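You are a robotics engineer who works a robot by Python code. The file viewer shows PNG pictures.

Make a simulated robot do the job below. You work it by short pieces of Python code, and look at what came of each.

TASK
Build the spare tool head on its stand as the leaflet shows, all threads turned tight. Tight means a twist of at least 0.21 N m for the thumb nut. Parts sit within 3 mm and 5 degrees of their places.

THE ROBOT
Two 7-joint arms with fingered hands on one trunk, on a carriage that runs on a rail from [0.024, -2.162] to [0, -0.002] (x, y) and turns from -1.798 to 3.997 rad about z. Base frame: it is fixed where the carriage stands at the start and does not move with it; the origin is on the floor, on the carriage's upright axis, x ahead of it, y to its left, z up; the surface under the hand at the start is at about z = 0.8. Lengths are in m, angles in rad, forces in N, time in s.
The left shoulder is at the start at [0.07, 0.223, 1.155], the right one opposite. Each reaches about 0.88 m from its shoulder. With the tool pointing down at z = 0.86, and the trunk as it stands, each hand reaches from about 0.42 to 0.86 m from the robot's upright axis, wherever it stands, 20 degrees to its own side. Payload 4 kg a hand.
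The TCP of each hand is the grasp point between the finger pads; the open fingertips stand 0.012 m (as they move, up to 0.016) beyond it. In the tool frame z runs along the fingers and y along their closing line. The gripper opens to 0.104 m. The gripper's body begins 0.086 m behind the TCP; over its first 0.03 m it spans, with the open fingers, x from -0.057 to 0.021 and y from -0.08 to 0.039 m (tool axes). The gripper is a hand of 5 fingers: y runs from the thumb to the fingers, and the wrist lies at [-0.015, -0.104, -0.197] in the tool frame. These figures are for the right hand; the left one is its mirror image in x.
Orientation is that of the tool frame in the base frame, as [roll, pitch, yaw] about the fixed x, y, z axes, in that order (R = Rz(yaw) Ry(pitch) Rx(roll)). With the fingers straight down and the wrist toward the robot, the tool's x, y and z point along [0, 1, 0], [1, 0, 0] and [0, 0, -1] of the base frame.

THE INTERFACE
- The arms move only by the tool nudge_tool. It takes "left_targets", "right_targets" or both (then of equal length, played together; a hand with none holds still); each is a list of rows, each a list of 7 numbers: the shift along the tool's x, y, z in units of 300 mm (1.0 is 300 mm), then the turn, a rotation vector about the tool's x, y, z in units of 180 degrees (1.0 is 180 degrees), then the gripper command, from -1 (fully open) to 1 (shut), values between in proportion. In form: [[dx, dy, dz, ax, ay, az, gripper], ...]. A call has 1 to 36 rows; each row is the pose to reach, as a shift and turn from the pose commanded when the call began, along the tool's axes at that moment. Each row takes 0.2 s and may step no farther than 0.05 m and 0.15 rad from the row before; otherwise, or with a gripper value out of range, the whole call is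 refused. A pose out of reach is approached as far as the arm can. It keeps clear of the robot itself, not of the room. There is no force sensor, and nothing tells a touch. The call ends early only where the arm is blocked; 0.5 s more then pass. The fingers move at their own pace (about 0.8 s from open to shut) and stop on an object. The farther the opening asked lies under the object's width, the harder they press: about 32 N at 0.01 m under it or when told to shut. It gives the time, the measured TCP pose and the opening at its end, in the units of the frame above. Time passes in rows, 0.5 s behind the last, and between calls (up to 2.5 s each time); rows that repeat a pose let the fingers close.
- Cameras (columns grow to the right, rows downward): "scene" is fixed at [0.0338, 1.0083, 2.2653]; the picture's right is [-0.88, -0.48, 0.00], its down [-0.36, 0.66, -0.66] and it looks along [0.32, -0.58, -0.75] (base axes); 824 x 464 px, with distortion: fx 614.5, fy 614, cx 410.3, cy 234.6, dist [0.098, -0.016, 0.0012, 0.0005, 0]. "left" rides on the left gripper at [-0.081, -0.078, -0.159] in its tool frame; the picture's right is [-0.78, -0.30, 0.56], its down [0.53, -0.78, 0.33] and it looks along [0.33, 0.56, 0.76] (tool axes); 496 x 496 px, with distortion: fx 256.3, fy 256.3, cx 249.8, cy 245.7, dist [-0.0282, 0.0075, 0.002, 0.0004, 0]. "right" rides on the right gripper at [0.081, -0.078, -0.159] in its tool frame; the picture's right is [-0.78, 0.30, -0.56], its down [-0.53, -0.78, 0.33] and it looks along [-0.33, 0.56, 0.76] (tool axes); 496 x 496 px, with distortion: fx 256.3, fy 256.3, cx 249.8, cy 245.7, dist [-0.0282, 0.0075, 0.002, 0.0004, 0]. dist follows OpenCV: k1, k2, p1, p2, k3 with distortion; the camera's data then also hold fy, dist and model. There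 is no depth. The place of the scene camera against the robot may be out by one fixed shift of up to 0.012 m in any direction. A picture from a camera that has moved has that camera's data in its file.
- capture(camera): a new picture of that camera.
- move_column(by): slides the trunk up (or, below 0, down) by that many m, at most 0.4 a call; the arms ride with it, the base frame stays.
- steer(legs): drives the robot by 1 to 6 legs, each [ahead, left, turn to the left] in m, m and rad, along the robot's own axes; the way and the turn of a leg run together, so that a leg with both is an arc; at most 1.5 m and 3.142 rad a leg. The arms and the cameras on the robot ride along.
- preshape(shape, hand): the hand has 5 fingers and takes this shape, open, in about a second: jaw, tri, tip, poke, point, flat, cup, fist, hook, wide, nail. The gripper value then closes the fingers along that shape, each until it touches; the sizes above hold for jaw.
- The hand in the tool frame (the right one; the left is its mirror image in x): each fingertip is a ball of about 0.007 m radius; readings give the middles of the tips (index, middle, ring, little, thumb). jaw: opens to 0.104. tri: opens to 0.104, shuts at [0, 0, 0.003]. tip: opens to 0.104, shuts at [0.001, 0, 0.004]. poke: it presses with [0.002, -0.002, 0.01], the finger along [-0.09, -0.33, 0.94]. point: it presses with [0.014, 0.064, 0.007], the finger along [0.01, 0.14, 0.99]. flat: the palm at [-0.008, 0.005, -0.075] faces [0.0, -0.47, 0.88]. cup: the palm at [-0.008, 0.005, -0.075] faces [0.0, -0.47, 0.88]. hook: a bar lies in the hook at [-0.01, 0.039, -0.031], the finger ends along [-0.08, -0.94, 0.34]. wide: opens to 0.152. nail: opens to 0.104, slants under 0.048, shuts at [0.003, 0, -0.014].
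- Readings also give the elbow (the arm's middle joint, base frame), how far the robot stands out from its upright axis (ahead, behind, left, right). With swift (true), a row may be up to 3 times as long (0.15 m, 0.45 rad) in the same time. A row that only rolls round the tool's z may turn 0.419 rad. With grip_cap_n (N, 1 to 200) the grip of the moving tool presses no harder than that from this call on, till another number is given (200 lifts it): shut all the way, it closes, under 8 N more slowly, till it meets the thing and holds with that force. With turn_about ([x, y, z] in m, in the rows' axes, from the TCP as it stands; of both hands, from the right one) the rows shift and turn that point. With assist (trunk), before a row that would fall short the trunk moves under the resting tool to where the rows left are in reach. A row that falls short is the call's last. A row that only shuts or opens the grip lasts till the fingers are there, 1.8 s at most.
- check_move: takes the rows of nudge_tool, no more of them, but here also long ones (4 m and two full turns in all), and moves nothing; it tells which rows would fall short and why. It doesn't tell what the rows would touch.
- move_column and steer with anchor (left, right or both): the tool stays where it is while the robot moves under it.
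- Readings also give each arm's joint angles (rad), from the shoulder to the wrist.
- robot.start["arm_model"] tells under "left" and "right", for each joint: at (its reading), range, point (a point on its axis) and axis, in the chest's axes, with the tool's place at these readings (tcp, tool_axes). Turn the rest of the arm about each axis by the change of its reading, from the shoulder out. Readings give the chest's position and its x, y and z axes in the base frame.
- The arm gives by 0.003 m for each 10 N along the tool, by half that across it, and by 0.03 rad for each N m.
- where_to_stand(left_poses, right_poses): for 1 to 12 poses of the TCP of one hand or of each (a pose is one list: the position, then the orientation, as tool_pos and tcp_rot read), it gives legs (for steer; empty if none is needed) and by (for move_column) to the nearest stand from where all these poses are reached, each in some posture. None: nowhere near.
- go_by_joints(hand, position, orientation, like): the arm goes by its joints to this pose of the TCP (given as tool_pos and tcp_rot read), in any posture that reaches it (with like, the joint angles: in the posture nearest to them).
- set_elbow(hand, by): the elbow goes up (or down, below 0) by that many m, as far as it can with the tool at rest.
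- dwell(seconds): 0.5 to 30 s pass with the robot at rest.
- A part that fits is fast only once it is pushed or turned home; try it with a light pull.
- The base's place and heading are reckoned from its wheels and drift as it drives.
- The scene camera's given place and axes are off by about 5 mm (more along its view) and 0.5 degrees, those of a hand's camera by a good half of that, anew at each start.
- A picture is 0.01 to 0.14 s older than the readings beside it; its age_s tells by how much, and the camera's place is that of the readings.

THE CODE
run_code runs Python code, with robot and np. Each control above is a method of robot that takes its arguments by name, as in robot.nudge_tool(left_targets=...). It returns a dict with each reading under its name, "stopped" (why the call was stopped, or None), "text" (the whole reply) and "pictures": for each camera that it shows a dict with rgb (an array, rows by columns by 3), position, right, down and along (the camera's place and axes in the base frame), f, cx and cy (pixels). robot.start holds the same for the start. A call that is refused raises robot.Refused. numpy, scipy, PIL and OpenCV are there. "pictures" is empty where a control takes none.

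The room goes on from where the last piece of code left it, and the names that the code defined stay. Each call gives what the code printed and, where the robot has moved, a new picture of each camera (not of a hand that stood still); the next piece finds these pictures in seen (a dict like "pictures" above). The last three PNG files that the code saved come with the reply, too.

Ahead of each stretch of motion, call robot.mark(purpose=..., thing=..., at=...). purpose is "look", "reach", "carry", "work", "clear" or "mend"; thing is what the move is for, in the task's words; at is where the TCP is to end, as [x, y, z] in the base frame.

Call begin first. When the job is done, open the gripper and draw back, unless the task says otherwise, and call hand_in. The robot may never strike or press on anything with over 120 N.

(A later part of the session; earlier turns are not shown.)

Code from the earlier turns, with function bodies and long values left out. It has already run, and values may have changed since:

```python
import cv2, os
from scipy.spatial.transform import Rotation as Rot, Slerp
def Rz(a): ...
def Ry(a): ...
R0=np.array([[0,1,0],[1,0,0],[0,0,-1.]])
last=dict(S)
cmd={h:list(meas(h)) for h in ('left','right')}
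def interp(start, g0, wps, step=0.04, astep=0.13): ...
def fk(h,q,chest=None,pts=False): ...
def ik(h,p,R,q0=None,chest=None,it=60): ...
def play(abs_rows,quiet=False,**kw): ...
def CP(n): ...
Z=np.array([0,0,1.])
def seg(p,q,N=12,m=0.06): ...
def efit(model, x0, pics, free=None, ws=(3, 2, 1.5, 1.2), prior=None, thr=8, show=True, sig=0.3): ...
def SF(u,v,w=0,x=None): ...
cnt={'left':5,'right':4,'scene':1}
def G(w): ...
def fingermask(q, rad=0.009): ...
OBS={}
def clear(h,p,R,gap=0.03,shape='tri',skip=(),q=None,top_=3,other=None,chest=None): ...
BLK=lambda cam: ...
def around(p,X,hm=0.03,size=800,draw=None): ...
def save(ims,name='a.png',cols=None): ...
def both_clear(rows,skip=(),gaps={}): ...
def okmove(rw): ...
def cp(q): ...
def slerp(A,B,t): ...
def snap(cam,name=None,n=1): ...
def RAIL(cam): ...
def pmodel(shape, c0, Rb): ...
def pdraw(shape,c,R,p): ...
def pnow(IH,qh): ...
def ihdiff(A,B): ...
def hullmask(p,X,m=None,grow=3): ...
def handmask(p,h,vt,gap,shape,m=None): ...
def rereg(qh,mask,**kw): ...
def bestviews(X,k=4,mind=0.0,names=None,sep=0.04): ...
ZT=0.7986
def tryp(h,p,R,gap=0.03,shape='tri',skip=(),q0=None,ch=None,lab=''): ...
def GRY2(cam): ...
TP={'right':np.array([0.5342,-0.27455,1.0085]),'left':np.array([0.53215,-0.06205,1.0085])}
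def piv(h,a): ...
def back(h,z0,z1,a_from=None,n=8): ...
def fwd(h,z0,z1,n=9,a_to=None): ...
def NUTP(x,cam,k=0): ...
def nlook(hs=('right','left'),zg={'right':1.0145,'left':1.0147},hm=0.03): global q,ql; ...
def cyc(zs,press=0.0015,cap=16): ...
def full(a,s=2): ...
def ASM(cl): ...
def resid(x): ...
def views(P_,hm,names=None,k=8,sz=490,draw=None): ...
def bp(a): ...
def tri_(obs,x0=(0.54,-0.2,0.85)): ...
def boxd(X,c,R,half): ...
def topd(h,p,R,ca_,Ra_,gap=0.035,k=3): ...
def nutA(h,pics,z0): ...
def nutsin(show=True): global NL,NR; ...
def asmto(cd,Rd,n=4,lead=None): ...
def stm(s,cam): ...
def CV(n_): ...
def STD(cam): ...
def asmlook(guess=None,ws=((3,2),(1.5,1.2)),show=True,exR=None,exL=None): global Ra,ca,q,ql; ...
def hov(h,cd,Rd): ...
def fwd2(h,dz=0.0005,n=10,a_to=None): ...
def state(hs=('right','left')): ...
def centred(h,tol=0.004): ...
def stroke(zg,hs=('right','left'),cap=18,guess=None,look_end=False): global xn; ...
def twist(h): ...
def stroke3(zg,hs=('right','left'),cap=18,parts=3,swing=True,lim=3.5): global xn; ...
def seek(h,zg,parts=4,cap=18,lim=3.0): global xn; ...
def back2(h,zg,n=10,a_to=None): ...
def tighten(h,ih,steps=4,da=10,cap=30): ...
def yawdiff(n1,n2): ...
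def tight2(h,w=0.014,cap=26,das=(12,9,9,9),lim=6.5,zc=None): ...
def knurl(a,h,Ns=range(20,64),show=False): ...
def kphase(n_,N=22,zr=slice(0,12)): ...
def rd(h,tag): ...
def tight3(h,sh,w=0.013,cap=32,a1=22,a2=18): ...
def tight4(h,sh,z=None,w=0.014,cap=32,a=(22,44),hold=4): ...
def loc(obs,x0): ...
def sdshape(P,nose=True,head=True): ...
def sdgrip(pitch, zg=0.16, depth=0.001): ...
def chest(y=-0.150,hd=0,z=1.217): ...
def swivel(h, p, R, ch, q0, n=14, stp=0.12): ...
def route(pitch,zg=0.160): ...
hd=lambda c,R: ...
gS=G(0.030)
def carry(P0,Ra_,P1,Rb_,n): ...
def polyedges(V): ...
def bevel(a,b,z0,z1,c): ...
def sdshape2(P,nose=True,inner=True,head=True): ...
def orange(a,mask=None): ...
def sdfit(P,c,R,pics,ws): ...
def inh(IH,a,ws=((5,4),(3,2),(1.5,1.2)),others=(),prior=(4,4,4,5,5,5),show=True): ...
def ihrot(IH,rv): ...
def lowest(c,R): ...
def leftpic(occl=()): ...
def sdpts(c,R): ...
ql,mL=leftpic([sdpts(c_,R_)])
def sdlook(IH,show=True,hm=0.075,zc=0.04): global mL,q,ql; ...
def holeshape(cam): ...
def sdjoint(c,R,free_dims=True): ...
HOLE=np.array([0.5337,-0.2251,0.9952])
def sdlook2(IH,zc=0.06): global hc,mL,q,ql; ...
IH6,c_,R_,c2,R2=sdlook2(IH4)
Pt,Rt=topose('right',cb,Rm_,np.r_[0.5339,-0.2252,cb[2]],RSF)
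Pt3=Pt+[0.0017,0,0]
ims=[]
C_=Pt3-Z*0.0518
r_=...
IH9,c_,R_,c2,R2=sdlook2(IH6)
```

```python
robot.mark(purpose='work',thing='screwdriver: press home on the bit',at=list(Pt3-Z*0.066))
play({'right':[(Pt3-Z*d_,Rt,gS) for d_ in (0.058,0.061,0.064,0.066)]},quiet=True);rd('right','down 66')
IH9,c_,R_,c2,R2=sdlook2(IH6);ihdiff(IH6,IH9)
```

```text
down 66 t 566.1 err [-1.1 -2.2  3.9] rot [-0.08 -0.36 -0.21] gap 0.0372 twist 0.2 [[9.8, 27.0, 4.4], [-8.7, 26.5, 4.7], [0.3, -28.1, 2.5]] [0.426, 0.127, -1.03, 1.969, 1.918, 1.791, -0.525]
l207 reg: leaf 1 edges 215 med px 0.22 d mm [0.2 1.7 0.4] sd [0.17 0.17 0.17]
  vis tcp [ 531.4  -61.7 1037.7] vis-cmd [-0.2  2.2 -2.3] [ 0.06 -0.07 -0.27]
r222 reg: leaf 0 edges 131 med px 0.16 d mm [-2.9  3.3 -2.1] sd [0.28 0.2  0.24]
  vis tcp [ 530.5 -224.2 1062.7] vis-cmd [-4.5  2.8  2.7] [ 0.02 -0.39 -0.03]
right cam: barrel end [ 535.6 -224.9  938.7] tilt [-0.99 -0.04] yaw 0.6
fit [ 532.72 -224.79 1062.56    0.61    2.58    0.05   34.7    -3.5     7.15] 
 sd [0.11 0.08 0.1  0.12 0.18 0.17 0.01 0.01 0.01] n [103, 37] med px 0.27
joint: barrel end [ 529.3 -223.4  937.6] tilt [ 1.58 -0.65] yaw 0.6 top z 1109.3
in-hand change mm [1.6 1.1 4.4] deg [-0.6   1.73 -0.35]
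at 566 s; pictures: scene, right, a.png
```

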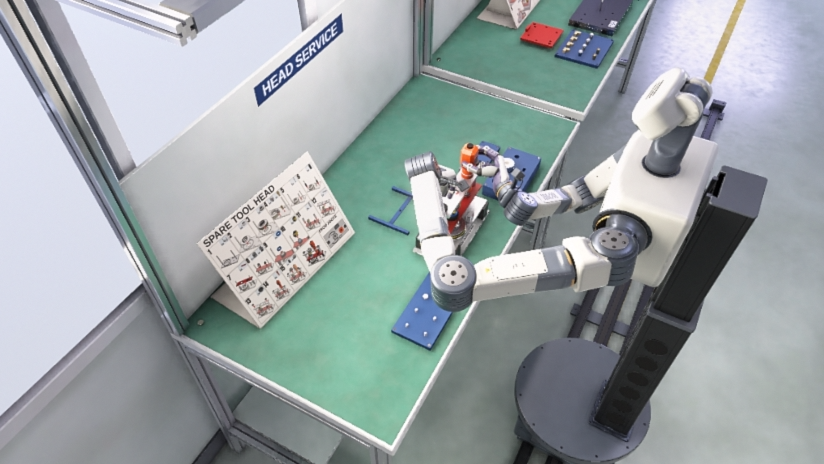

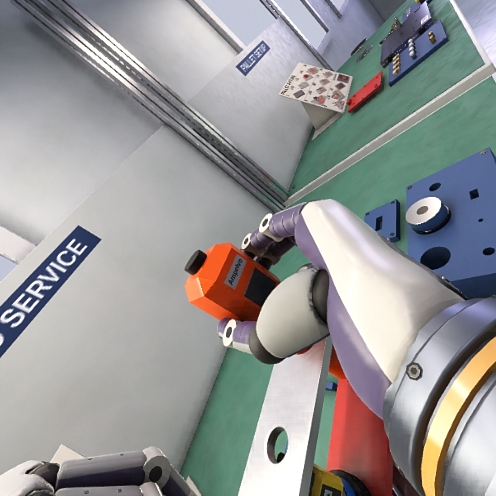

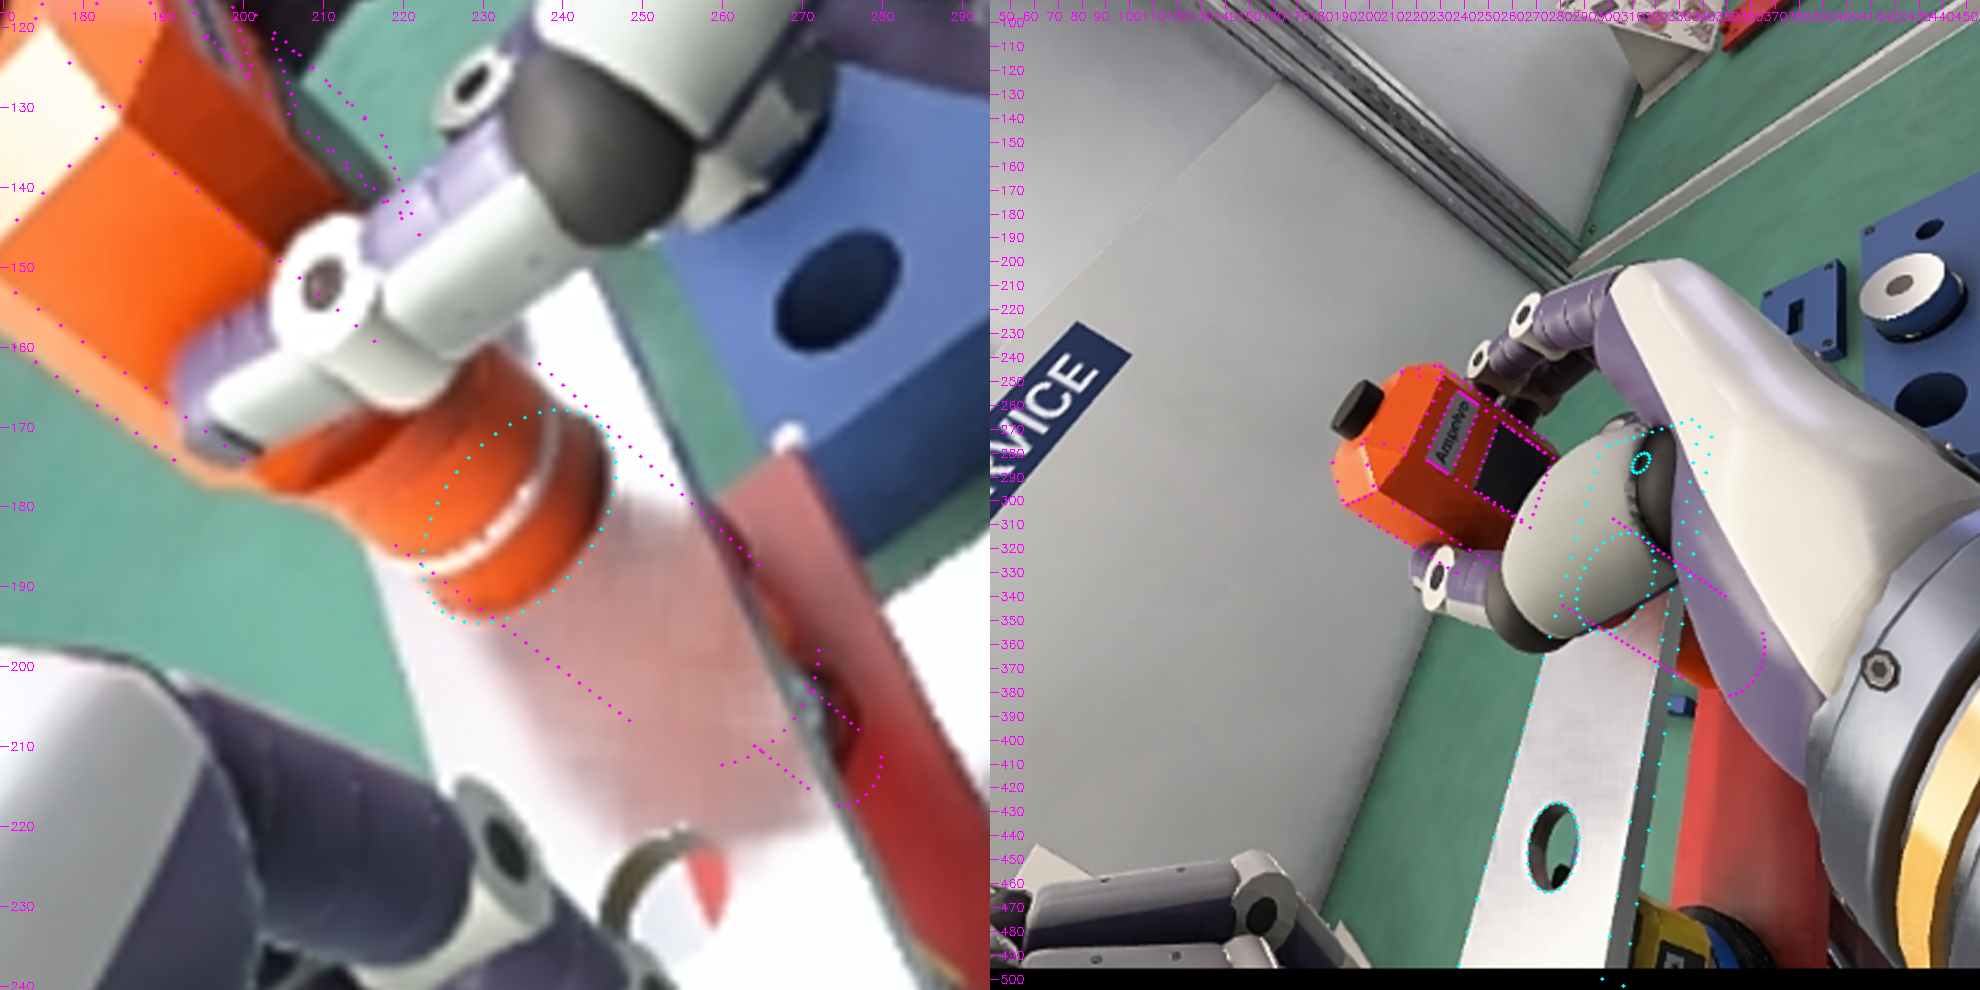

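```python
def quickz(IH):
    cnt['right']+=1;n_='r%d'%cnt['right'];snap('right',n_,2);a=CV(n_);c,R=pnow(IH,a)
    m=hullmask(a,sdpts(c,R),fingermask(cp(a))['mask']);m=handmask(a,'left',ql['vt'],0.04,'tri',m)
    a=rereg(a,m,parts='plate',extra=[GRY2,RAIL,BLK],sr=0.08);IHn,c,R=inh(IH,a,ws=((3,2),(1.5,1.2)),show=False)
    print('  head centre z %.1f'%((c+R[:,2]*0.16)[2]*1e3),'in-hand x %.1f'%((IHn[0]+IHn[1][:,2]*0.16)[0]*1e3),'yaw %.1f'%np.degrees(np.arctan2(-R[1,0],-R[0,0])));return a
a1=quickz(IH9)
play({'right':[(Pt3-Z*0.0695,Rt,gS)]*2},quiet=True);rd('right','press');a2=quickz(IH9)
play({'right':[(Pt3-Z*d_,Rt,gS) for d_ in(0.063,0.058)]},quiet=True);rd('right','pull');a3=quickz(IH9)
ql,mL=leftpic([sdpts(c_,R_)])
save([around(CP(n_),HOLE,0.06,900) for n_ in('l207',ql['name'])],'a.png')
```

```text
r223 reg: leaf 0 edges 128 med px 0.16 d mm [-3.   3.3 -2.1] sd [0.28 0.2  0.24]
  vis tcp [ 530.4 -224.2 1062.7] vis-cmd [-4.5  2.7  2.8] [ 0.03 -0.41 -0.03]
  head centre z 1063.7 in-hand x 1.0 yaw 0.5
press t 566.7 err [-1.8 -1.3  6.8] rot [-0.16 -0.7  -0.15] gap 0.0372 twist -0.7 [[9.3, 28.1, 4.3], [-8.2, 27.0, 3.3], [1.2, -27.3, 2.8]] [0.422, 0.129, -1.031, 1.965, 1.913, 1.785, -0.517]
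r224 reg: leaf 0 edges 131 med px 0.2 d mm [-2.6  3.3 -1.8] sd [0.28 0.2  0.25]
  vis tcp [ 529.5 -224.5 1061.8] vis-cmd [-5.4  2.5  5.3] [-0.1  -0.76  0.03]
  head centre z 1063.7 in-hand x 1.9 yaw 0.7
pull t 567.6 err [-1.3 -1.2  0.6] rot [-0.02  0.15 -0.16] gap 0.0373 twist 0.9 [[8.2, 27.7, 4.1], [-9.2, 26.8, 3.7], [-1.4, -26.5, 2.7]] [0.428, 0.12, -1.023, 1.983, 1.922, 1.792, -0.55]
r225 reg: leaf 0 edges 150 med px 0.22 d mm [-2.3  1.7 -3.7] sd [0.23 0.3  0.23]
  vis tcp [ 530.5 -225.7 1066.8] vis-cmd [-4.5  1.3 -1.2] [ 0.02 -0.32 -0.16]
  head centre z 1066.3 in-hand x -0.5 yaw 0.8
l208 reg: leaf 1 edges 204 med px 0.24 d mm [ 0.4  1.5 -1. ] sd [0.17 0.18 0.18]
  vis tcp [ 532.   -61.4 1037.4] vis-cmd [ 0.4  2.4 -2.6] [ 0.04 -0.05 -0.26]
at 568 s; pictures: scene, right, a.png
```

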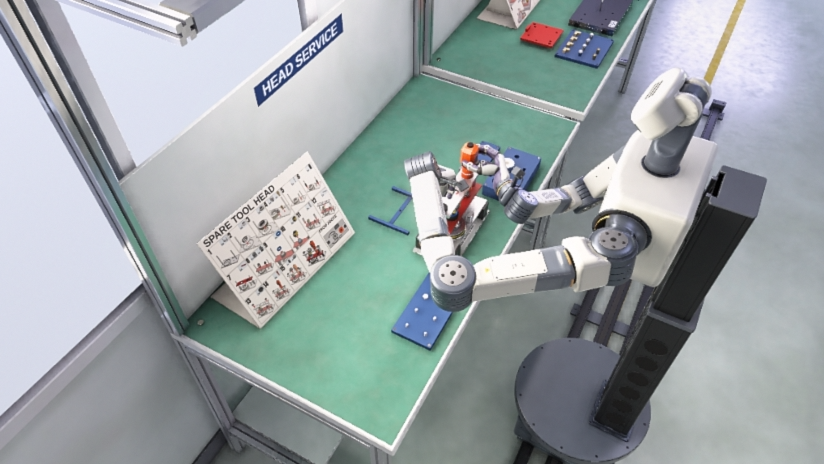

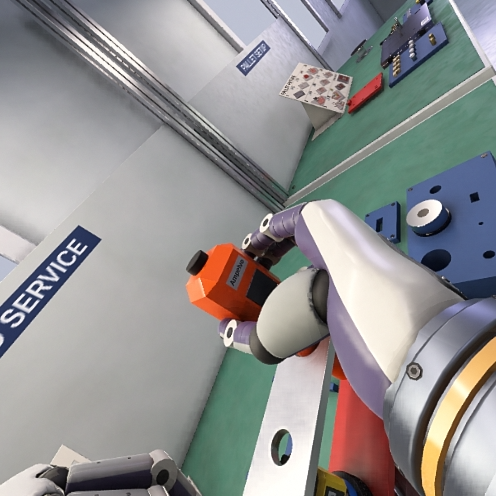

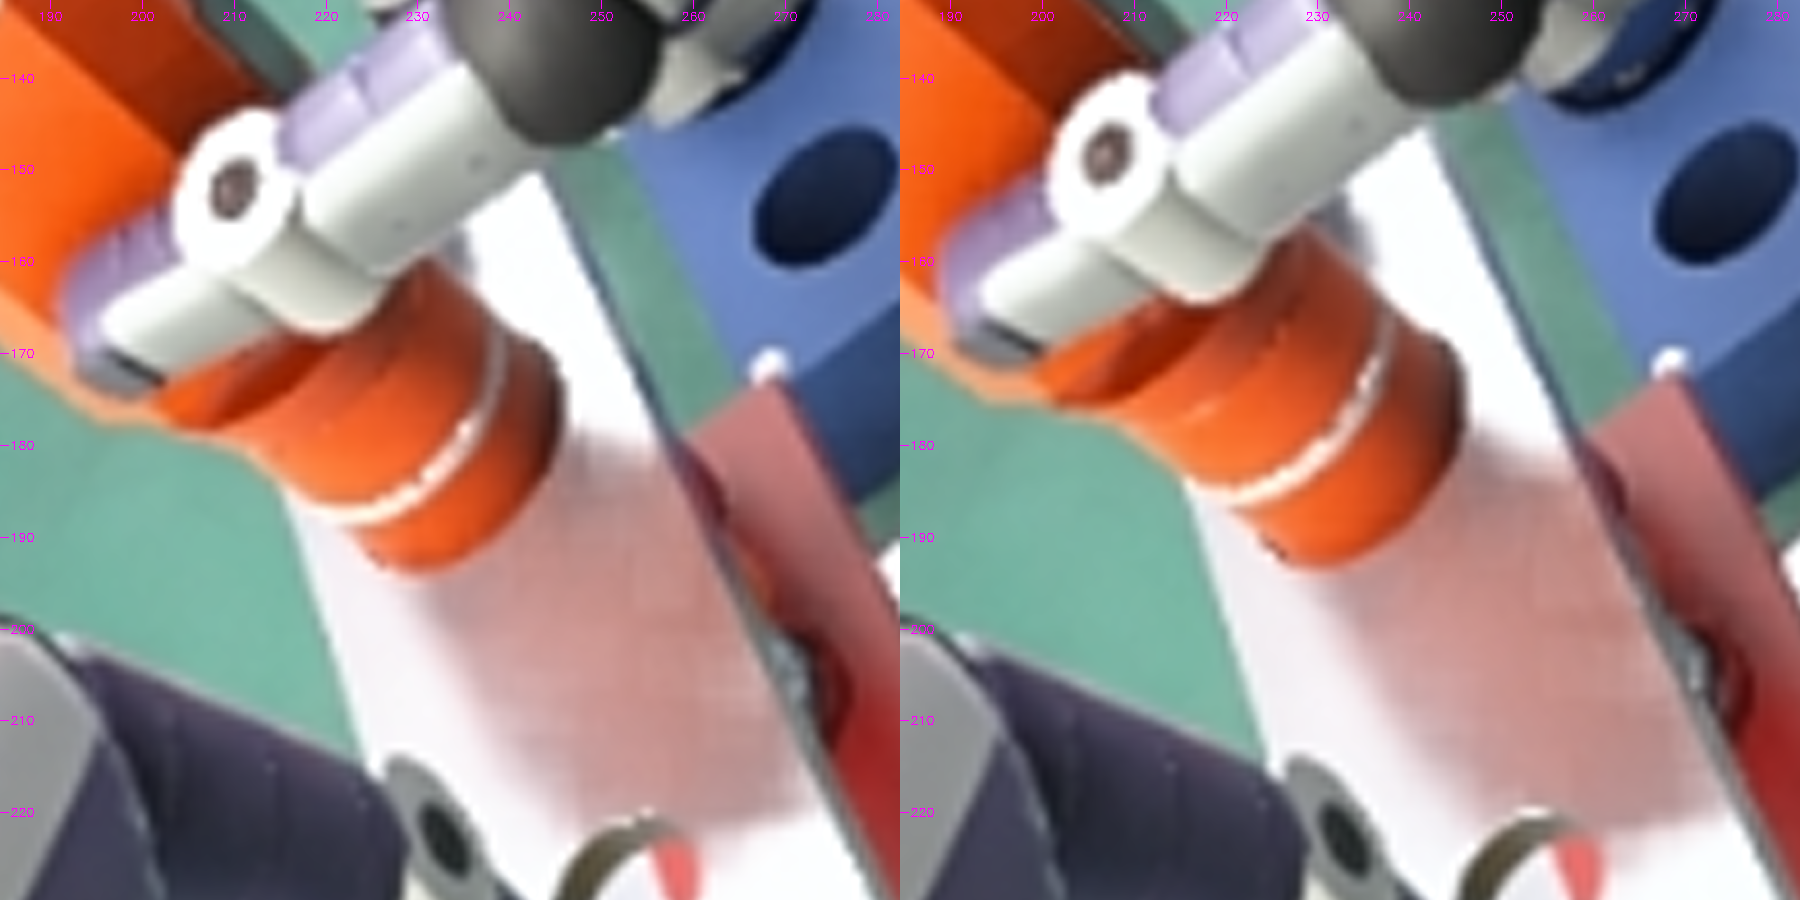

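```python
play({'right':[(Pt3-Z*d_+[0.0005,0,0],Rt,gS) for d_ in(0.061,0.0635)]},quiet=True);rd('right','seat');a3=quickz(IH9)
XB=np.array([0.59,-0.36,0.85]);ns=bestviews(XB,k=14,sep=0.05)
ims=[]
for n_ in ns[:12]:
    a=CP(n_);im=np.array(around(a,XB,0.07,490)).copy();cv2.putText(im,n_,(10,480),0,1,(255,255,0),2);ims.append(im);print(n_,(a['position']*1e3).round())
save(ims,'a.png',cols=4)
```

```text
seat t 568.4 err [-1.2 -1.8  2.3] rot [-0.12 -0.21 -0.16] gap 0.0373 twist -0.7 [[8.2, 27.7, 4.1], [-9.2, 26.8, 3.7], [0.2, -26.5, 3.4]] [0.422, 0.124, -1.023, 1.972, 1.918, 1.785, -0.531]
r226 reg: leaf 0 edges 134 med px 0.19 d mm [-3.2  2.9 -1.1] sd [0.27 0.2  0.24]
  vis tcp [ 531.1 -224.5 1063.3] vis-cmd [-4.4  2.5  0.8] [ 0.04 -0.36 -0.06]
  head centre z 1063.5 in-hand x 0.2 yaw 0.7
[('r18', np.float64(0.24)), ('r179', np.float64(0.25)), ('r177', np.float64(0.25)), ('r39', np.float64(0.26)), ('r24', np.float64(0.27)), ('l85', np.float64(0.27)), ('r189', np.float64(0.28)), ('r79', np.float64(0.28)), ('r41', np.float64(0.29)), ('r200', np.float64(0.3)), ('l26', np.float64(0.31)), ('r23', np.float64(0.31)), ('r104', np.float64(0.31)), ('r94', np.float64(0.32))]
r18 [ 362. -411. 1023.]
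r179 [ 604. -393. 1149.]
r177 [ 528. -388. 1169.]
r39 [ 360. -310. 1016.]
r24 [ 359. -263.  984.]
l85 [ 423. -276. 1089.]
r189 [ 468. -366. 1173.]
r79 [ 419. -104. 1090.]
r41 [ 359. -313. 1076.]
r200 [ 437. -324. 1175.]
l26 [322.  -3. 954.]
r23 [ 361. -257. 1053.]
at 568 s; pictures: scene, right, a.png
```

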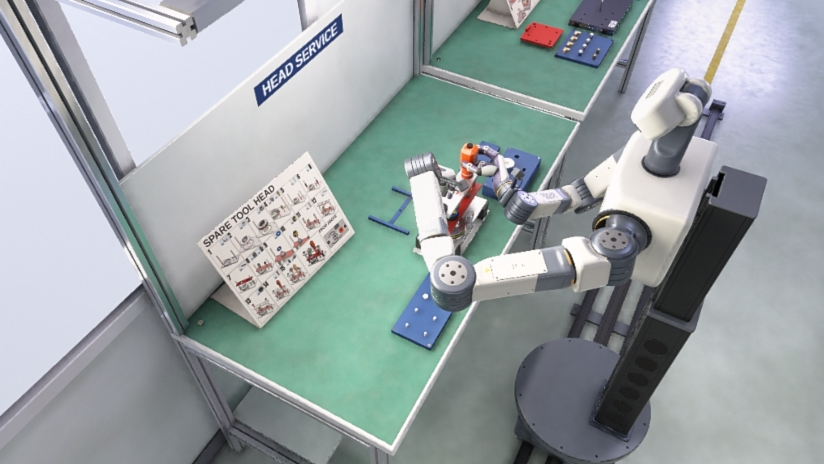

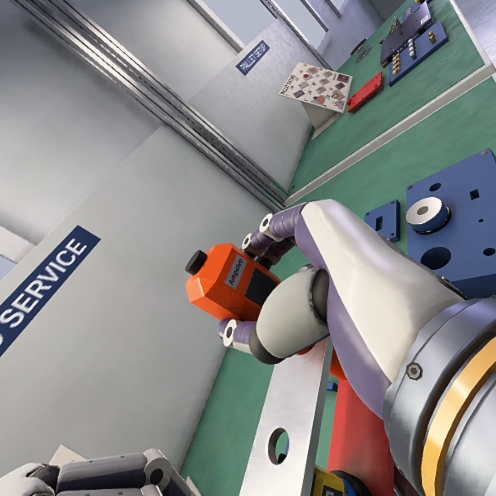

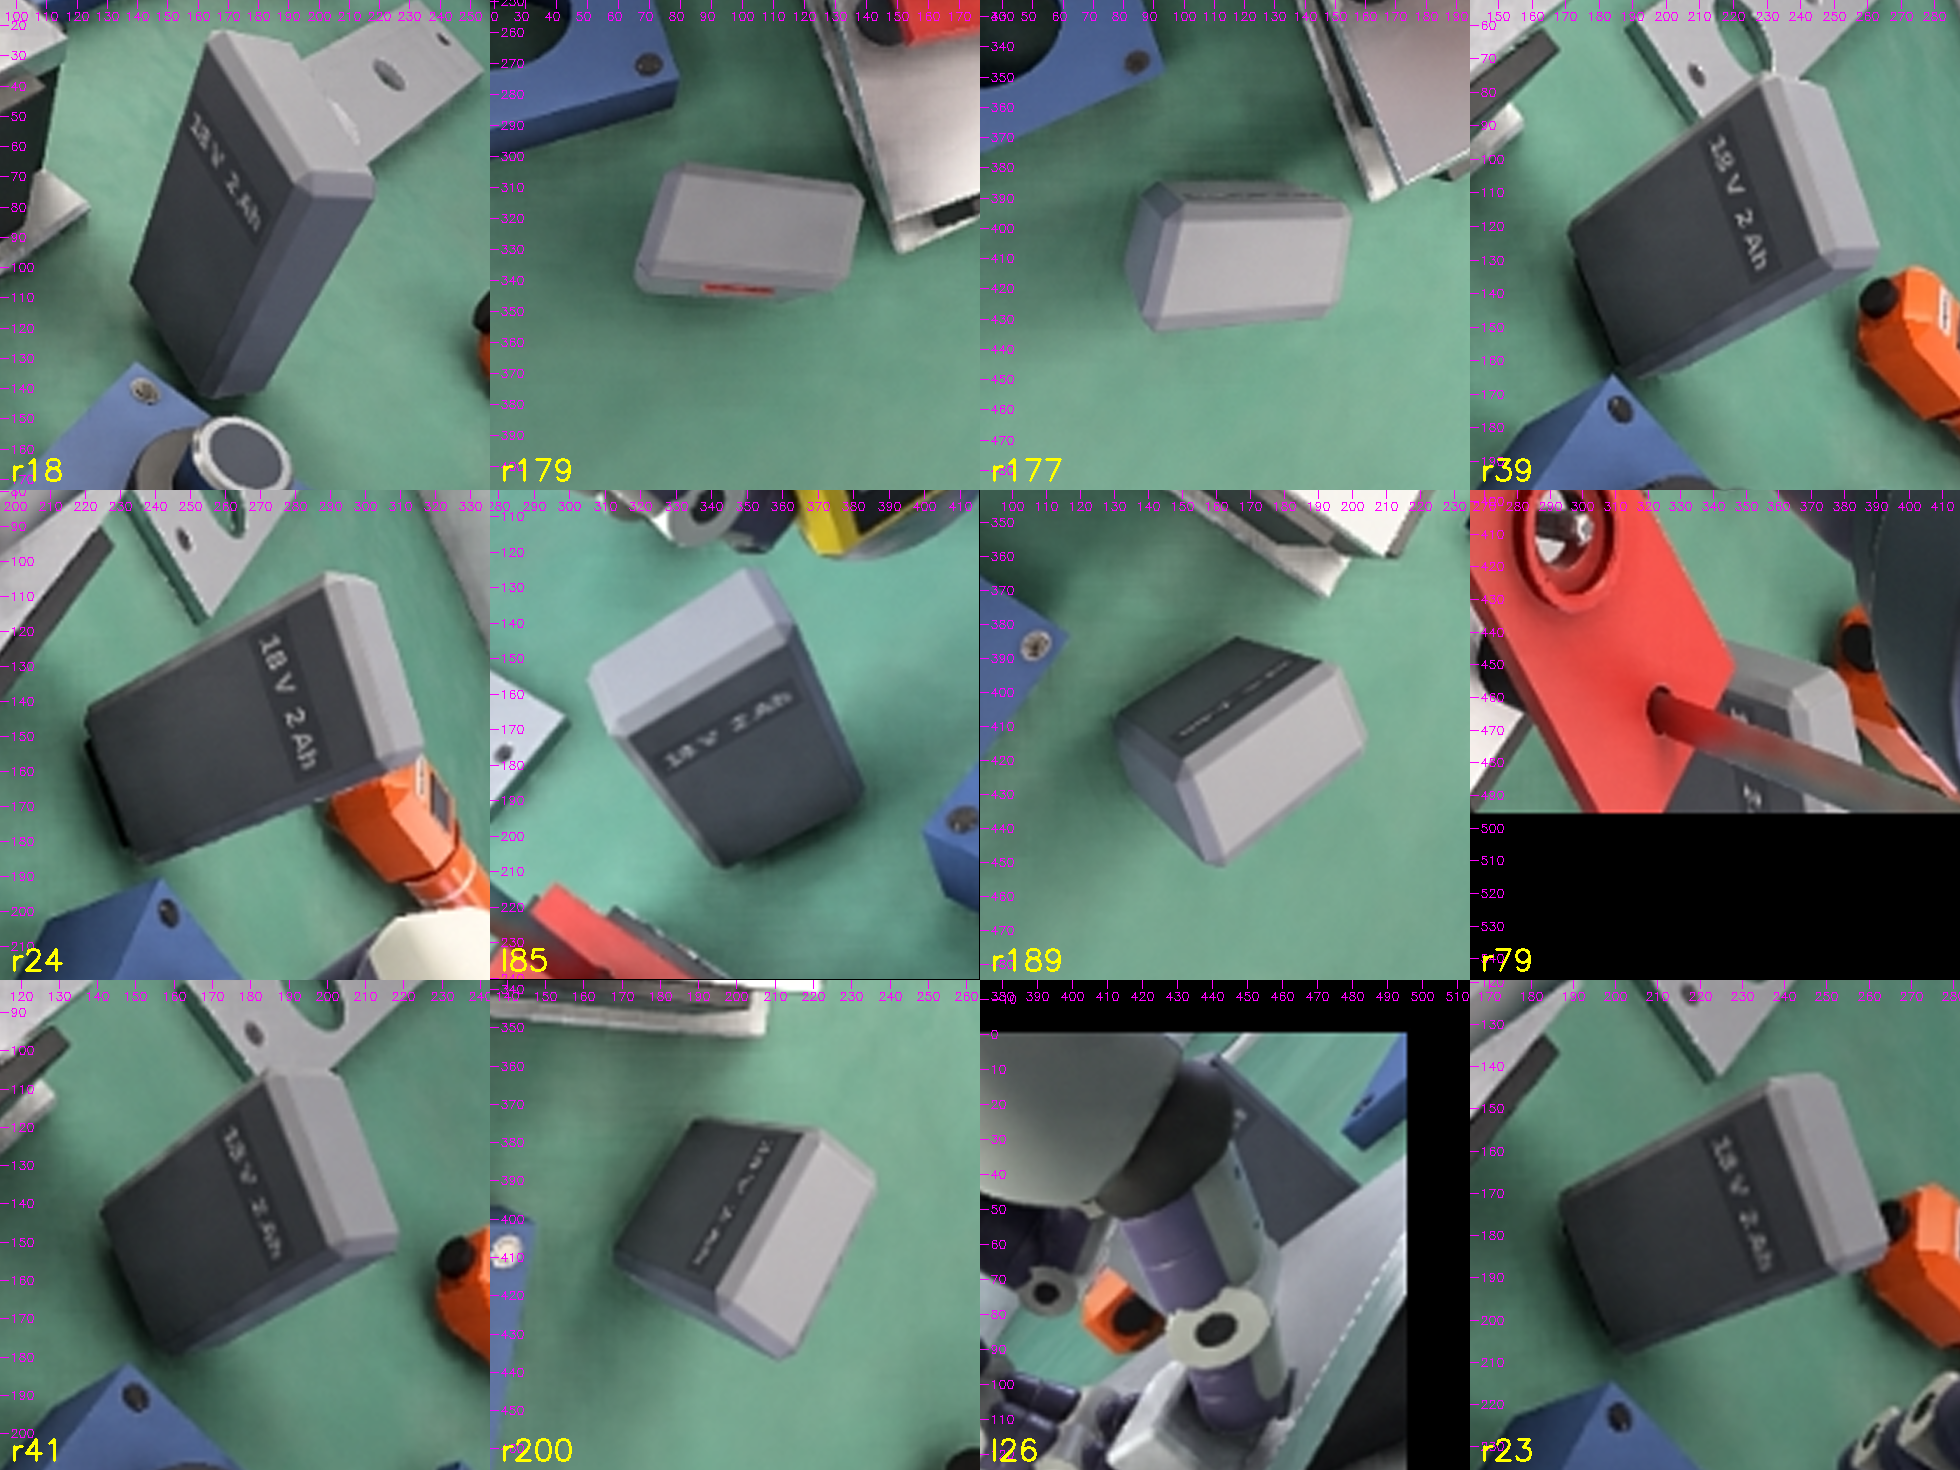

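```python
print(tri_([('r189',(153.5,422.5)),('r200',(198.5,418)),('r177',(98.5,397)),('r41',(202.5,148.5))],(0.58,-0.38,0.89)))
print(tri_([('r189',(194,395)),('r200',(221.5,380)),('r177',(149.5,397)),('r41',(185,104.5))],(0.59,-0.34,0.89)))
print(tri_([('r189',(201.5,411)),('r200',(234,389)),('r177',(145,425)),('r41',(202,105))],(0.61,-0.34,0.89)))
```

```text
(array([ 569.7, -370.8,  892.5]), array([  34.9, -246.6,   37.2]), np.float64(1.9))
(array([ 592.3, -333.6,  891.9]), array([  57.9, -209.7,   36.6]), np.float64(2.3))
(array([ 609.4, -343.7,  894.2]), array([  74.8, -220. ,   38.9]), np.float64(3.1))
at 568 s; pictures: none, as the robot has not moved
```

```python
BP=dict(hx=15.5,hy=25,z0=7.5,z1=94.5,ch=3.5,fx=5.5,fy=17.5)
VA0=bevel(0.0155,0.025,0.0075,0.0945,0.0035);EA0=polyedges(VA0)
def batshape(P,foot=True,zmin=-1):
    P={k:v/1e3 for k,v in P.items()};V=bevel(P['hx'],P['hy'],P['z0'],P['z1'],P['ch'])
    def sh(cam):
        L=[]
        for (i,j),eq in EA0:
            v=[e[:3]@cam+e[3]>0 for e in eq];ln=np.linalg.norm(VA0[i]-VA0[j])
            if ln<0.008 or max(VA0[i,2],VA0[j,2])<zmin: continue
            if v[0]!=v[1] or (v[0] and min(VA0[i,2],VA0[j,2])>0.085 and abs(VA0[i,2]-0.091)<1e-4): L.append(seg(V[i],V[j],max(3,int(ln/0.004)),0.08))
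        if foot:
            for sx in(1,-1):
                if sx*cam[0]>0.03 and cam[2]/abs(cam[0])<0.95: L.append(seg([sx*P['fx'],-P['fy'],0],[sx*P['fx'],P['fy'],0],8,0.1))
        return L
    return sh
CB=np.array([0.590,-0.3585,ZT]);RB=Rz(-30)
names=['r18','r179','r177','r39','r24','l85','r189','r41','r200','r23'];pics=[cp(CP(n_)) for n_ in names];kb=['hx','hy','z0','z1','ch','fx']
for ws in((5,4),(3,),(2,),(1.5,),(1.2,)):
    def model(x,cam,k=0):
        P2=dict(BP);P2.update(zip(kb,x[6:]));return pmodel(batshape(P2),CB,RB)(x[:6],cam)
    x=efit(model,np.r_[CB*1e3,0,0,0,[BP[k] for k in kb]],pics,ws=ws,free=[0,1,5,6,7,8,9,10,11],prior=[5,5,5,5,5,8,2,2,2,2,0.7,1],show=ws[0]<1.3)
    BP.update(zip(kb,x[6:].round(2)));CB=x[:3]/1e3;RB=Rz(x[5])@RB
print(BP,CB*1e3,np.degrees(np.arctan2(RB[1,0],RB[0,0])))
save([around(CP(n_),XB,0.07,650,draw=[pdraw(batshape(BP),CB,RB,CP(n_))]) for n_ in ['r18','r179','r24','l85','r189','r41']],'a.png',cols=3)
```

```text
fit [ 589.14 -358.41  798.6     0.      0.      0.02   14.88   25.88    6.53   98.66    3.94    2.15] 
 sd [0.04 0.02 0.   0.   0.   0.12 0.04 0.03 0.12 0.07 0.07 0.27] n [83, 69, 64, 83, 96, 79, 82, 77, 77, 88] med px 0.16
{'hx': np.float64(14.88), 'hy': np.float64(25.88), 'z0': np.float64(6.53), 'z1': np.float64(98.66), 'ch': np.float64(3.94), 'fx': np.float64(2.15), 'fy': 17.5} [ 589.139  -358.4059  798.6   ] -29.639474565032728
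at 568 s; pictures: a.png
```

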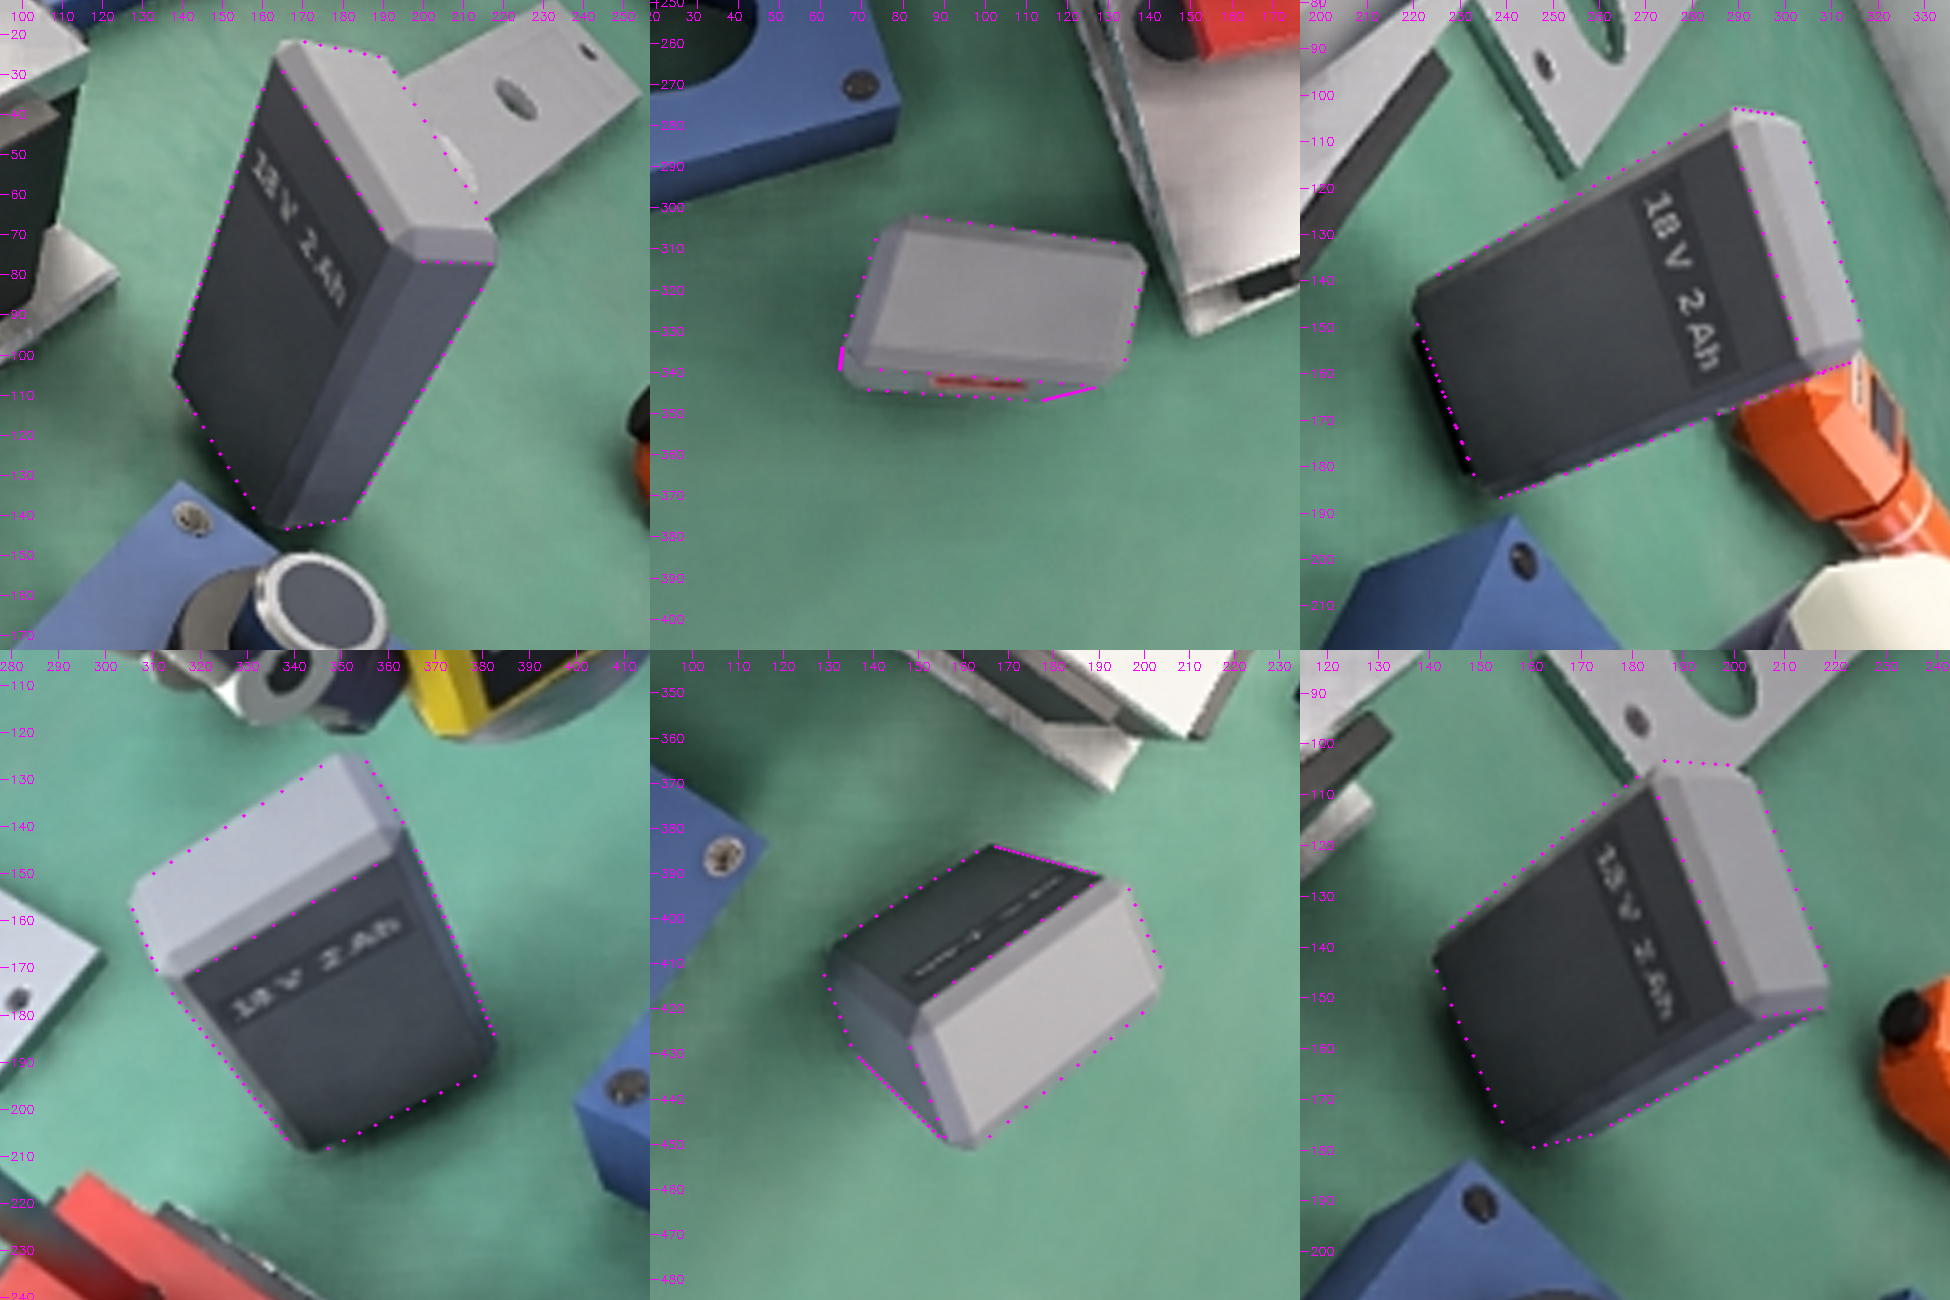

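```python
BP['fx']=5.4;BP={k:float(v) for k,v in BP.items()}
del OBS['driver']
OBS['sdhead']=('b',np.array([0.5338,-0.2247]),np.array([0.023,0.023]),1.025,1.111,0.5)
OBS['sdbarrel']=('c',np.array([0.5338,-0.2247]),0.0175,0.937,1.03)
OBS['nutR']=('c',TP['right'][:2],0.0142,0.995,1.0105);OBS['nutL']=('c',TP['left'][:2],0.0142,0.995,1.0105)
OBS['battery']=('b',CB[:2],np.array([0.015,0.026]),0.799,0.8975,-29.6);OBS.pop('ctrl',None)
SLOT=SF(52.2,-80,0);print(SLOT)
CBF=SLOT-Z*0.0065;RBF=Rz(0.52)
def batgrip(tilt,zg=0.083):
    Rt_=Ry(tilt)@Rz(90)@R0;return np.array([0,0,zg])-Rt_[:,2]*0.006,Rt_
for tilt in(0,10,15,20,25,30):
    pg_,Rg_=batgrip(tilt);print('tilt',tilt,Rg_[:,2].round(2))
    q0=tryp('right',CB+RB@pg_,RB@Rg_,0.066,'tri',skip=('battery',),q0=[1.6,0.9,-1.7,1.9,1.5,-0.85,0.1],lab=' pick')
    for dz in(0.06,0.0): q0=tryp('right',CBF+RBF@pg_+Z*dz,RBF@Rg_,0.066,'tri',skip=('battery',),q0=q0,lab=' put')
```

```text
[ 0.5855 -0.204   0.8553]
tilt 0 [ 0.  0. -1.]
 pick err 0.0 q [1.37, 0.9, -1.69, 1.54, 1.81, -0.72, -0.59] margin 0.88 [(27.5, 'stand', 'index'), (39.5, 'red', 'index'), (45.3, 'grey', 'palm')]
 put err 0.0 q [1.52, 0.55, -1.57, 1.39, 2.01, -1.08, -0.86] margin 0.86 [(4.9, 'sdhead', 'palm'), (7.5, 'grey', 'index'), (23.6, 'sdbarrel', 'thumb')]
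 put err 0.0 q [1.43, 0.53, -1.6, 1.36, 1.97, -1.0, -0.92] margin 0.89 [(3.2, 'grey', 'index'), (4.9, 'sdhead', 'palm'), (12.1, 'sdbarrel', 'palm')]
tilt 10 [-0.17  0.   -0.98]
 pick err 0.1 q [1.33, 0.85, -1.63, 1.38, 2.03, -0.87, -0.72] margin 0.83 [(28.8, 'stand', 'index'), (43.6, 'red', 'index'), (47.9, 'block', 'thumb')]
 put err 0.1 q [1.5, 0.46, -1.55, 1.2, 2.13, -1.24, -0.89] margin 0.74 [(7.8, 'grey', 'index'), (21.4, 'sdhead', 'thumb'), (26.2, 'cube', 'index')]
 put err 0.0 q [1.41, 0.45, -1.58, 1.16, 2.1, -1.17, -0.97] margin 0.76 [(13.2, 'grey', 'index'), (16.3, 'sdhead', 'camera'), (18.4, 'red', 'index')]
tilt 15 [-0.26  0.   -0.97]
 pick err 0.0 q [1.31, 0.82, -1.61, 1.29, 2.12, -0.95, -0.77] margin 0.74 [(29.4, 'stand', 'index'), (44.8, 'red', 'index'), (47.9, 'block', 'thumb')]
 put err 0.1 q [1.5, 0.42, -1.55, 1.09, 2.18, -1.32, -0.91] margin 0.68 [(8.0, 'grey', 'index'), (24.5, 'sdhead', 'thumb'), (26.7, 'cube', 'index')]
 put err 0.1 q [1.4, 0.39, -1.57, 1.05, 2.16, -1.26, -0.98] margin 0.71 [(17.1, 'sdhead', 'camera'), (18.2, 'grey', 'index'), (19.1, 'red', 'index')]
tilt 20 [-0.34  0.   -0.94]
 pick err 0.0 q [1.3, 0.78, -1.58, 1.19, 2.2, -1.03, -0.81] margin 0.67 [(30.1, 'stand', 'index'), (45.7, 'red', 'index'), (48.0, 'block', 'thumb')]
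 put err 0.1 q [1.49, 0.36, -1.55, 0.98, 2.23, -1.41, -0.92] margin 0.6 [(8.4, 'grey', 'index'), (26.8, 'sdhead', 'thumb'), (27.2, 'cube', 'index')]
 put err 0.1 q [1.4, 0.34, -1.57, 0.92, 2.21, -1.36, -1.0] margin 0.65 [(18.6, 'sdhead', 'camera'), (19.9, 'red', 'index'), (23.1, 'grey', 'index')]
tilt 25 [-0.42  0.   -0.91]
 pick err 0.0 q [1.28, 0.74, -1.57, 1.08, 2.26, -1.12, -0.83] margin 0.6 [(30.7, 'stand', 'index'), (45.9, 'red', 'index'), (48.0, 'block', 'thumb')]
 put err 0.1 q [1.48, 0.3, -1.55, 0.85, 2.27, -1.5, -0.93] margin 0.51 [(8.8, 'grey', 'index'), (27.8, 'cube', 'index'), (29.0, 'sdhead', 'thumb')]
 put err 0.1 q [1.39, 0.27, -1.57, 0.78, 2.25, -1.46, -1.02] margin 0.55 [(20.7, 'red', 'index'), (24.9, 'sdhead', 'camera'), (25.9, 'cube', 'index')]
tilt 30 [-0.5   0.   -0.87]
 pick err 0.1 q [1.27, 0.69, -1.56, 0.97, 2.33, -1.22, -0.86] margin 0.54 [(31.1, 'stand', 'middle'), (46.1, 'red', 'index'), (48.1, 'block', 'thumb')]
 put err 0.0 q [1.47, 0.23, -1.56, 0.7, 2.31, -1.6, -0.95] margin 0.41 [(9.3, 'grey', 'index'), (28.4, 'cube', 'index'), (29.4, 'sdbarrel', 'thumb')]
 put err 0.2 q [1.38, 0.19, -1.58, 0.6, 2.29, -1.57, -1.05] margin 0.44 [(21.5, 'red', 'index'), (26.1, 'cube', 'index'), (29.6, 'sdbarrel', 'thumb')]
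at 568 s; pictures: none, as the robot has not moved
```

```python
pgB,RgB=batgrip(15);PpB,RpB=CB+RB@pgB,RB@RgB
p,R=cmd['right'];gO=G(0.064)
r0_=[(p+[0,0,0.0012],R,gO)]
r1_=interp([r0_[0][0],R],gO,[(p+[-0.022,-0.003,0.008],Rz(4)@R,gO),(p+[-0.048,-0.016,0.016],Rz(14)@R,gO),(p+[-0.058,-0.05,0.02],Rz(28)@R,gO)],0.04,0.14)
q0=np.array(last['right_joint angles'])
for P_,R__,g_ in r1_: q0,e=ik('right',P_,R__,q0)
Ppre=PpB+Z*0.06
q1,e=ik('right',Ppre,RpB,[1.3,0.82,-1.61,1.29,2.12,-0.95,-0.77]);print(q0.round(2),q1.round(2))
a0,b0=fk('right',q0);a1,b1=fk('right',q1);W=[]
for t in np.linspace(0,1,9)[1:]:
    a,b=fk('right',q0*(1-t)+q1*t);W.append((a,b,gO));print((a*1e3).round(),b[:,2].round(2))
print('direct angle',np.degrees(Rot.from_matrix(RpB@r1_[-1][1].T).magnitude()))
r2_=interp([r1_[-1][0],r1_[-1][1]],gO,W[:-1]+[(Ppre,RpB,G(0.07))],0.045,0.145)
both_clear({'right':r0_+r1_+r2_});okmove({'right':r0_+r1_+r2_})
```

```text
[ 0.28  0.67 -0.98  2.47  2.27  1.43 -0.43] [ 1.42  0.86 -1.6   1.36  2.11 -1.02 -0.68]
[ 504. -215. 1089.] [ 0.72  0.69 -0.01]
[ 521. -164. 1077.] [ 0.55  0.83 -0.11]
[ 532. -132. 1050.] [ 0.38  0.89 -0.27]
[ 544. -127. 1013.] [ 0.22  0.85 -0.47]
[ 559. -150.  975.] [ 0.1   0.74 -0.67]
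[ 575. -200.  947.] [-0.01  0.56 -0.83]
[ 587. -273.  936.] [-0.11  0.34 -0.93]
[ 590. -359.  947.] [-0.22  0.13 -0.97]
direct angle 131.9735450369008
rows {'right': 27} [(-38.8, 'right', 'sdhead', 'palm', 14), (-35.9, 'right', 'sdbarrel', 'thumb', 21), (-23.5, 'right', 'grey', 'thumb', 22), (-22.5, 'right', 'nutR', 'cuff', 20), (-13.7, 'right', 'cube', 'thumb', 18), (-6.4, 'right', 'silR', 'thumb', 23), (1.6, 'right', 'red', 'thumb', 24)] {'right': np.float64(0.0002)} {'right': [1.4, 0.9, -1.5, 1.4, 2.1, -1.0, -0.7]}
every row is in reach
at 568 s; pictures: scene
```

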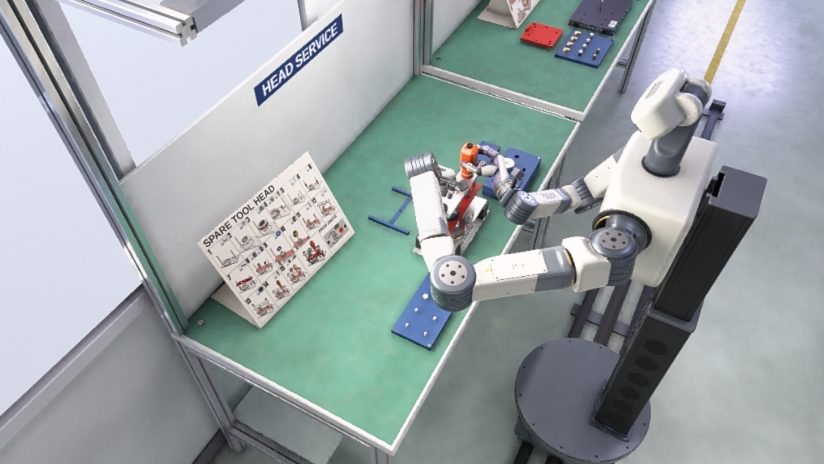

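```python
r1_=interp([r0_[0][0],R],gO,[(p+[-0.022,-0.002,0.008],Rz(5)@R,gO),(p+[-0.046,-0.014,0.014],Rz(16)@R,gO)],0.04,0.14)
Rs=r1_[-1][1]
way=[((0.487,-0.280,1.083),slerp(Rs,RpB,0.10),gO),((0.520,-0.345,1.075),slerp(Rs,RpB,0.33),gO),((0.575,-0.385,1.03),slerp(Rs,RpB,0.66),gO),(Ppre+[0,-0.006,0.02],slerp(Rs,RpB,0.92),G(0.07)),(Ppre,RpB,G(0.07))]
r2_=interp([r1_[-1][0],Rs],gO,way,0.045,0.148)
rr=r0_+r1_+r2_
both_clear({'right':rr});okmove({'right':rr})
q0=np.array(last['right_joint angles'])
for P_,R__,g_ in rr: q0,e=ik('right',P_,R__,q0);print((P_*1e3).round(),q0.round(2),clear('right',P_,R__,0.064,'tri',(),q0,1))
```

```text
rows {'right': 23} [(-7.1, 'right', 'sdhead', 'thumb', 0), (8.7, 'right', 'sdbarrel', 'ring', 0), (19.8, 'right', 'grey', 'little', 0), (27.2, 'right', 'nutR', 'little', 0), (37.1, 'right', 'battery', 'middle', 22), (51.1, 'right', 'red', 'index', 22), (61.5, 'right', 'silR', 'index', 22)] {'right': np.float64(0.0002)} {'right': [1.7, 0.8, -2.0, 1.4, 2.4, -0.9, -0.8]}
every row is in reach
[ 535. -227. 1064.] [ 0.42  0.12 -1.02  1.97  1.92  1.78 -0.53] [(-1.7, 'sdhead', 'ring')]
[ 513. -229. 1070.] [ 0.38  0.19 -1.05  2.1   1.94  1.75 -0.56] [(2.6, 'sdhead', 'thumb')]
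[ 501. -235. 1073.] [ 0.36  0.27 -1.06  2.2   2.    1.7  -0.56] [(5.4, 'sdhead', 'thumb')]
[ 489. -241. 1076.] [ 0.33  0.36 -1.06  2.3   2.06  1.64 -0.55] [(20.0, 'sdhead', 'thumb')]
[ 488. -260. 1080.] [ 0.33  0.51 -1.03  2.39  2.17  1.55 -0.57] [(25.0, 'sdhead', 'thumb')]
[ 487. -280. 1083.] [ 0.33  0.68 -0.99  2.46  2.28  1.45 -0.57] [(29.9, 'sdhead', 'thumb')]
[ 495. -296. 1081.] [ 0.35  0.86 -0.95  2.47  2.41  1.29 -0.54] [(28.8, 'sdhead', 'thumb')]
[ 504. -312. 1079.] [ 0.37  1.03 -0.91  2.46  2.51  1.11 -0.49] [(36.9, 'sdhead', 'thumb')]
[ 512. -329. 1077.] [ 0.4   1.19 -0.88  2.42  2.58  0.9  -0.46] [(51.3, 'sdhead', 'thumb')]
[ 520. -345. 1075.] [ 0.43  1.31 -0.86  2.36  2.62  0.69 -0.43] [(60.6, 'nutR', 'thumb')]
[ 529. -352. 1068.] [ 0.48  1.35 -0.87  2.28  2.65  0.49 -0.47] [(58.9, 'nutR', 'thumb')]
[ 538. -358. 1060.] [ 0.57  1.37 -0.91  2.2   2.73  0.3  -0.58] [(60.8, 'nutR', 'thumb')]
[ 548. -365. 1052.] [ 0.83  1.38 -1.14  2.1   2.83  0.13 -0.7 ] [(66.1, 'nutR', 'thumb')]
[ 557. -372. 1045.] [ 1.25  1.37 -1.55  2.    2.83 -0.02 -0.71] [(74.1, 'nutR', 'thumb')]
[ 566. -378. 1038.] [ 1.52  1.32 -1.82  1.9   2.81 -0.16 -0.72] [(84.2, 'nutR', 'thumb')]
[ 575. -385. 1030.] [ 1.62  1.27 -1.91  1.79  2.74 -0.31 -0.69] [(92.4, 'grey', 'index')]
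[ 578. -381. 1017.] [ 1.66  1.2  -1.95  1.72  2.68 -0.41 -0.7 ] [(80.1, 'grey', 'index')]
[ 581. -377. 1005.] [ 1.68  1.14 -1.97  1.65  2.63 -0.51 -0.71] [(69.4, 'grey', 'index')]
[ 584. -373.  992.] [ 1.69  1.06 -1.99  1.58  2.59 -0.6  -0.73] [(61.4, 'grey', 'index')]
[ 587. -369.  980.] [ 1.69  0.99 -2.01  1.51  2.55 -0.68 -0.76] [(56.3, 'grey', 'index')]
[ 590. -365.  967.] [ 1.7   0.92 -2.03  1.44  2.52 -0.76 -0.79] [(54.5, 'battery', 'thumb')]
[ 590. -362.  957.] [ 1.7   0.86 -2.04  1.4   2.49 -0.81 -0.82] [(46.4, 'battery', 'thumb')]
[ 590. -359.  947.] [ 1.7   0.81 -2.06  1.35  2.46 -0.86 -0.84] [(36.2, 'battery', 'middle')]
at 568 s; pictures: scene
```

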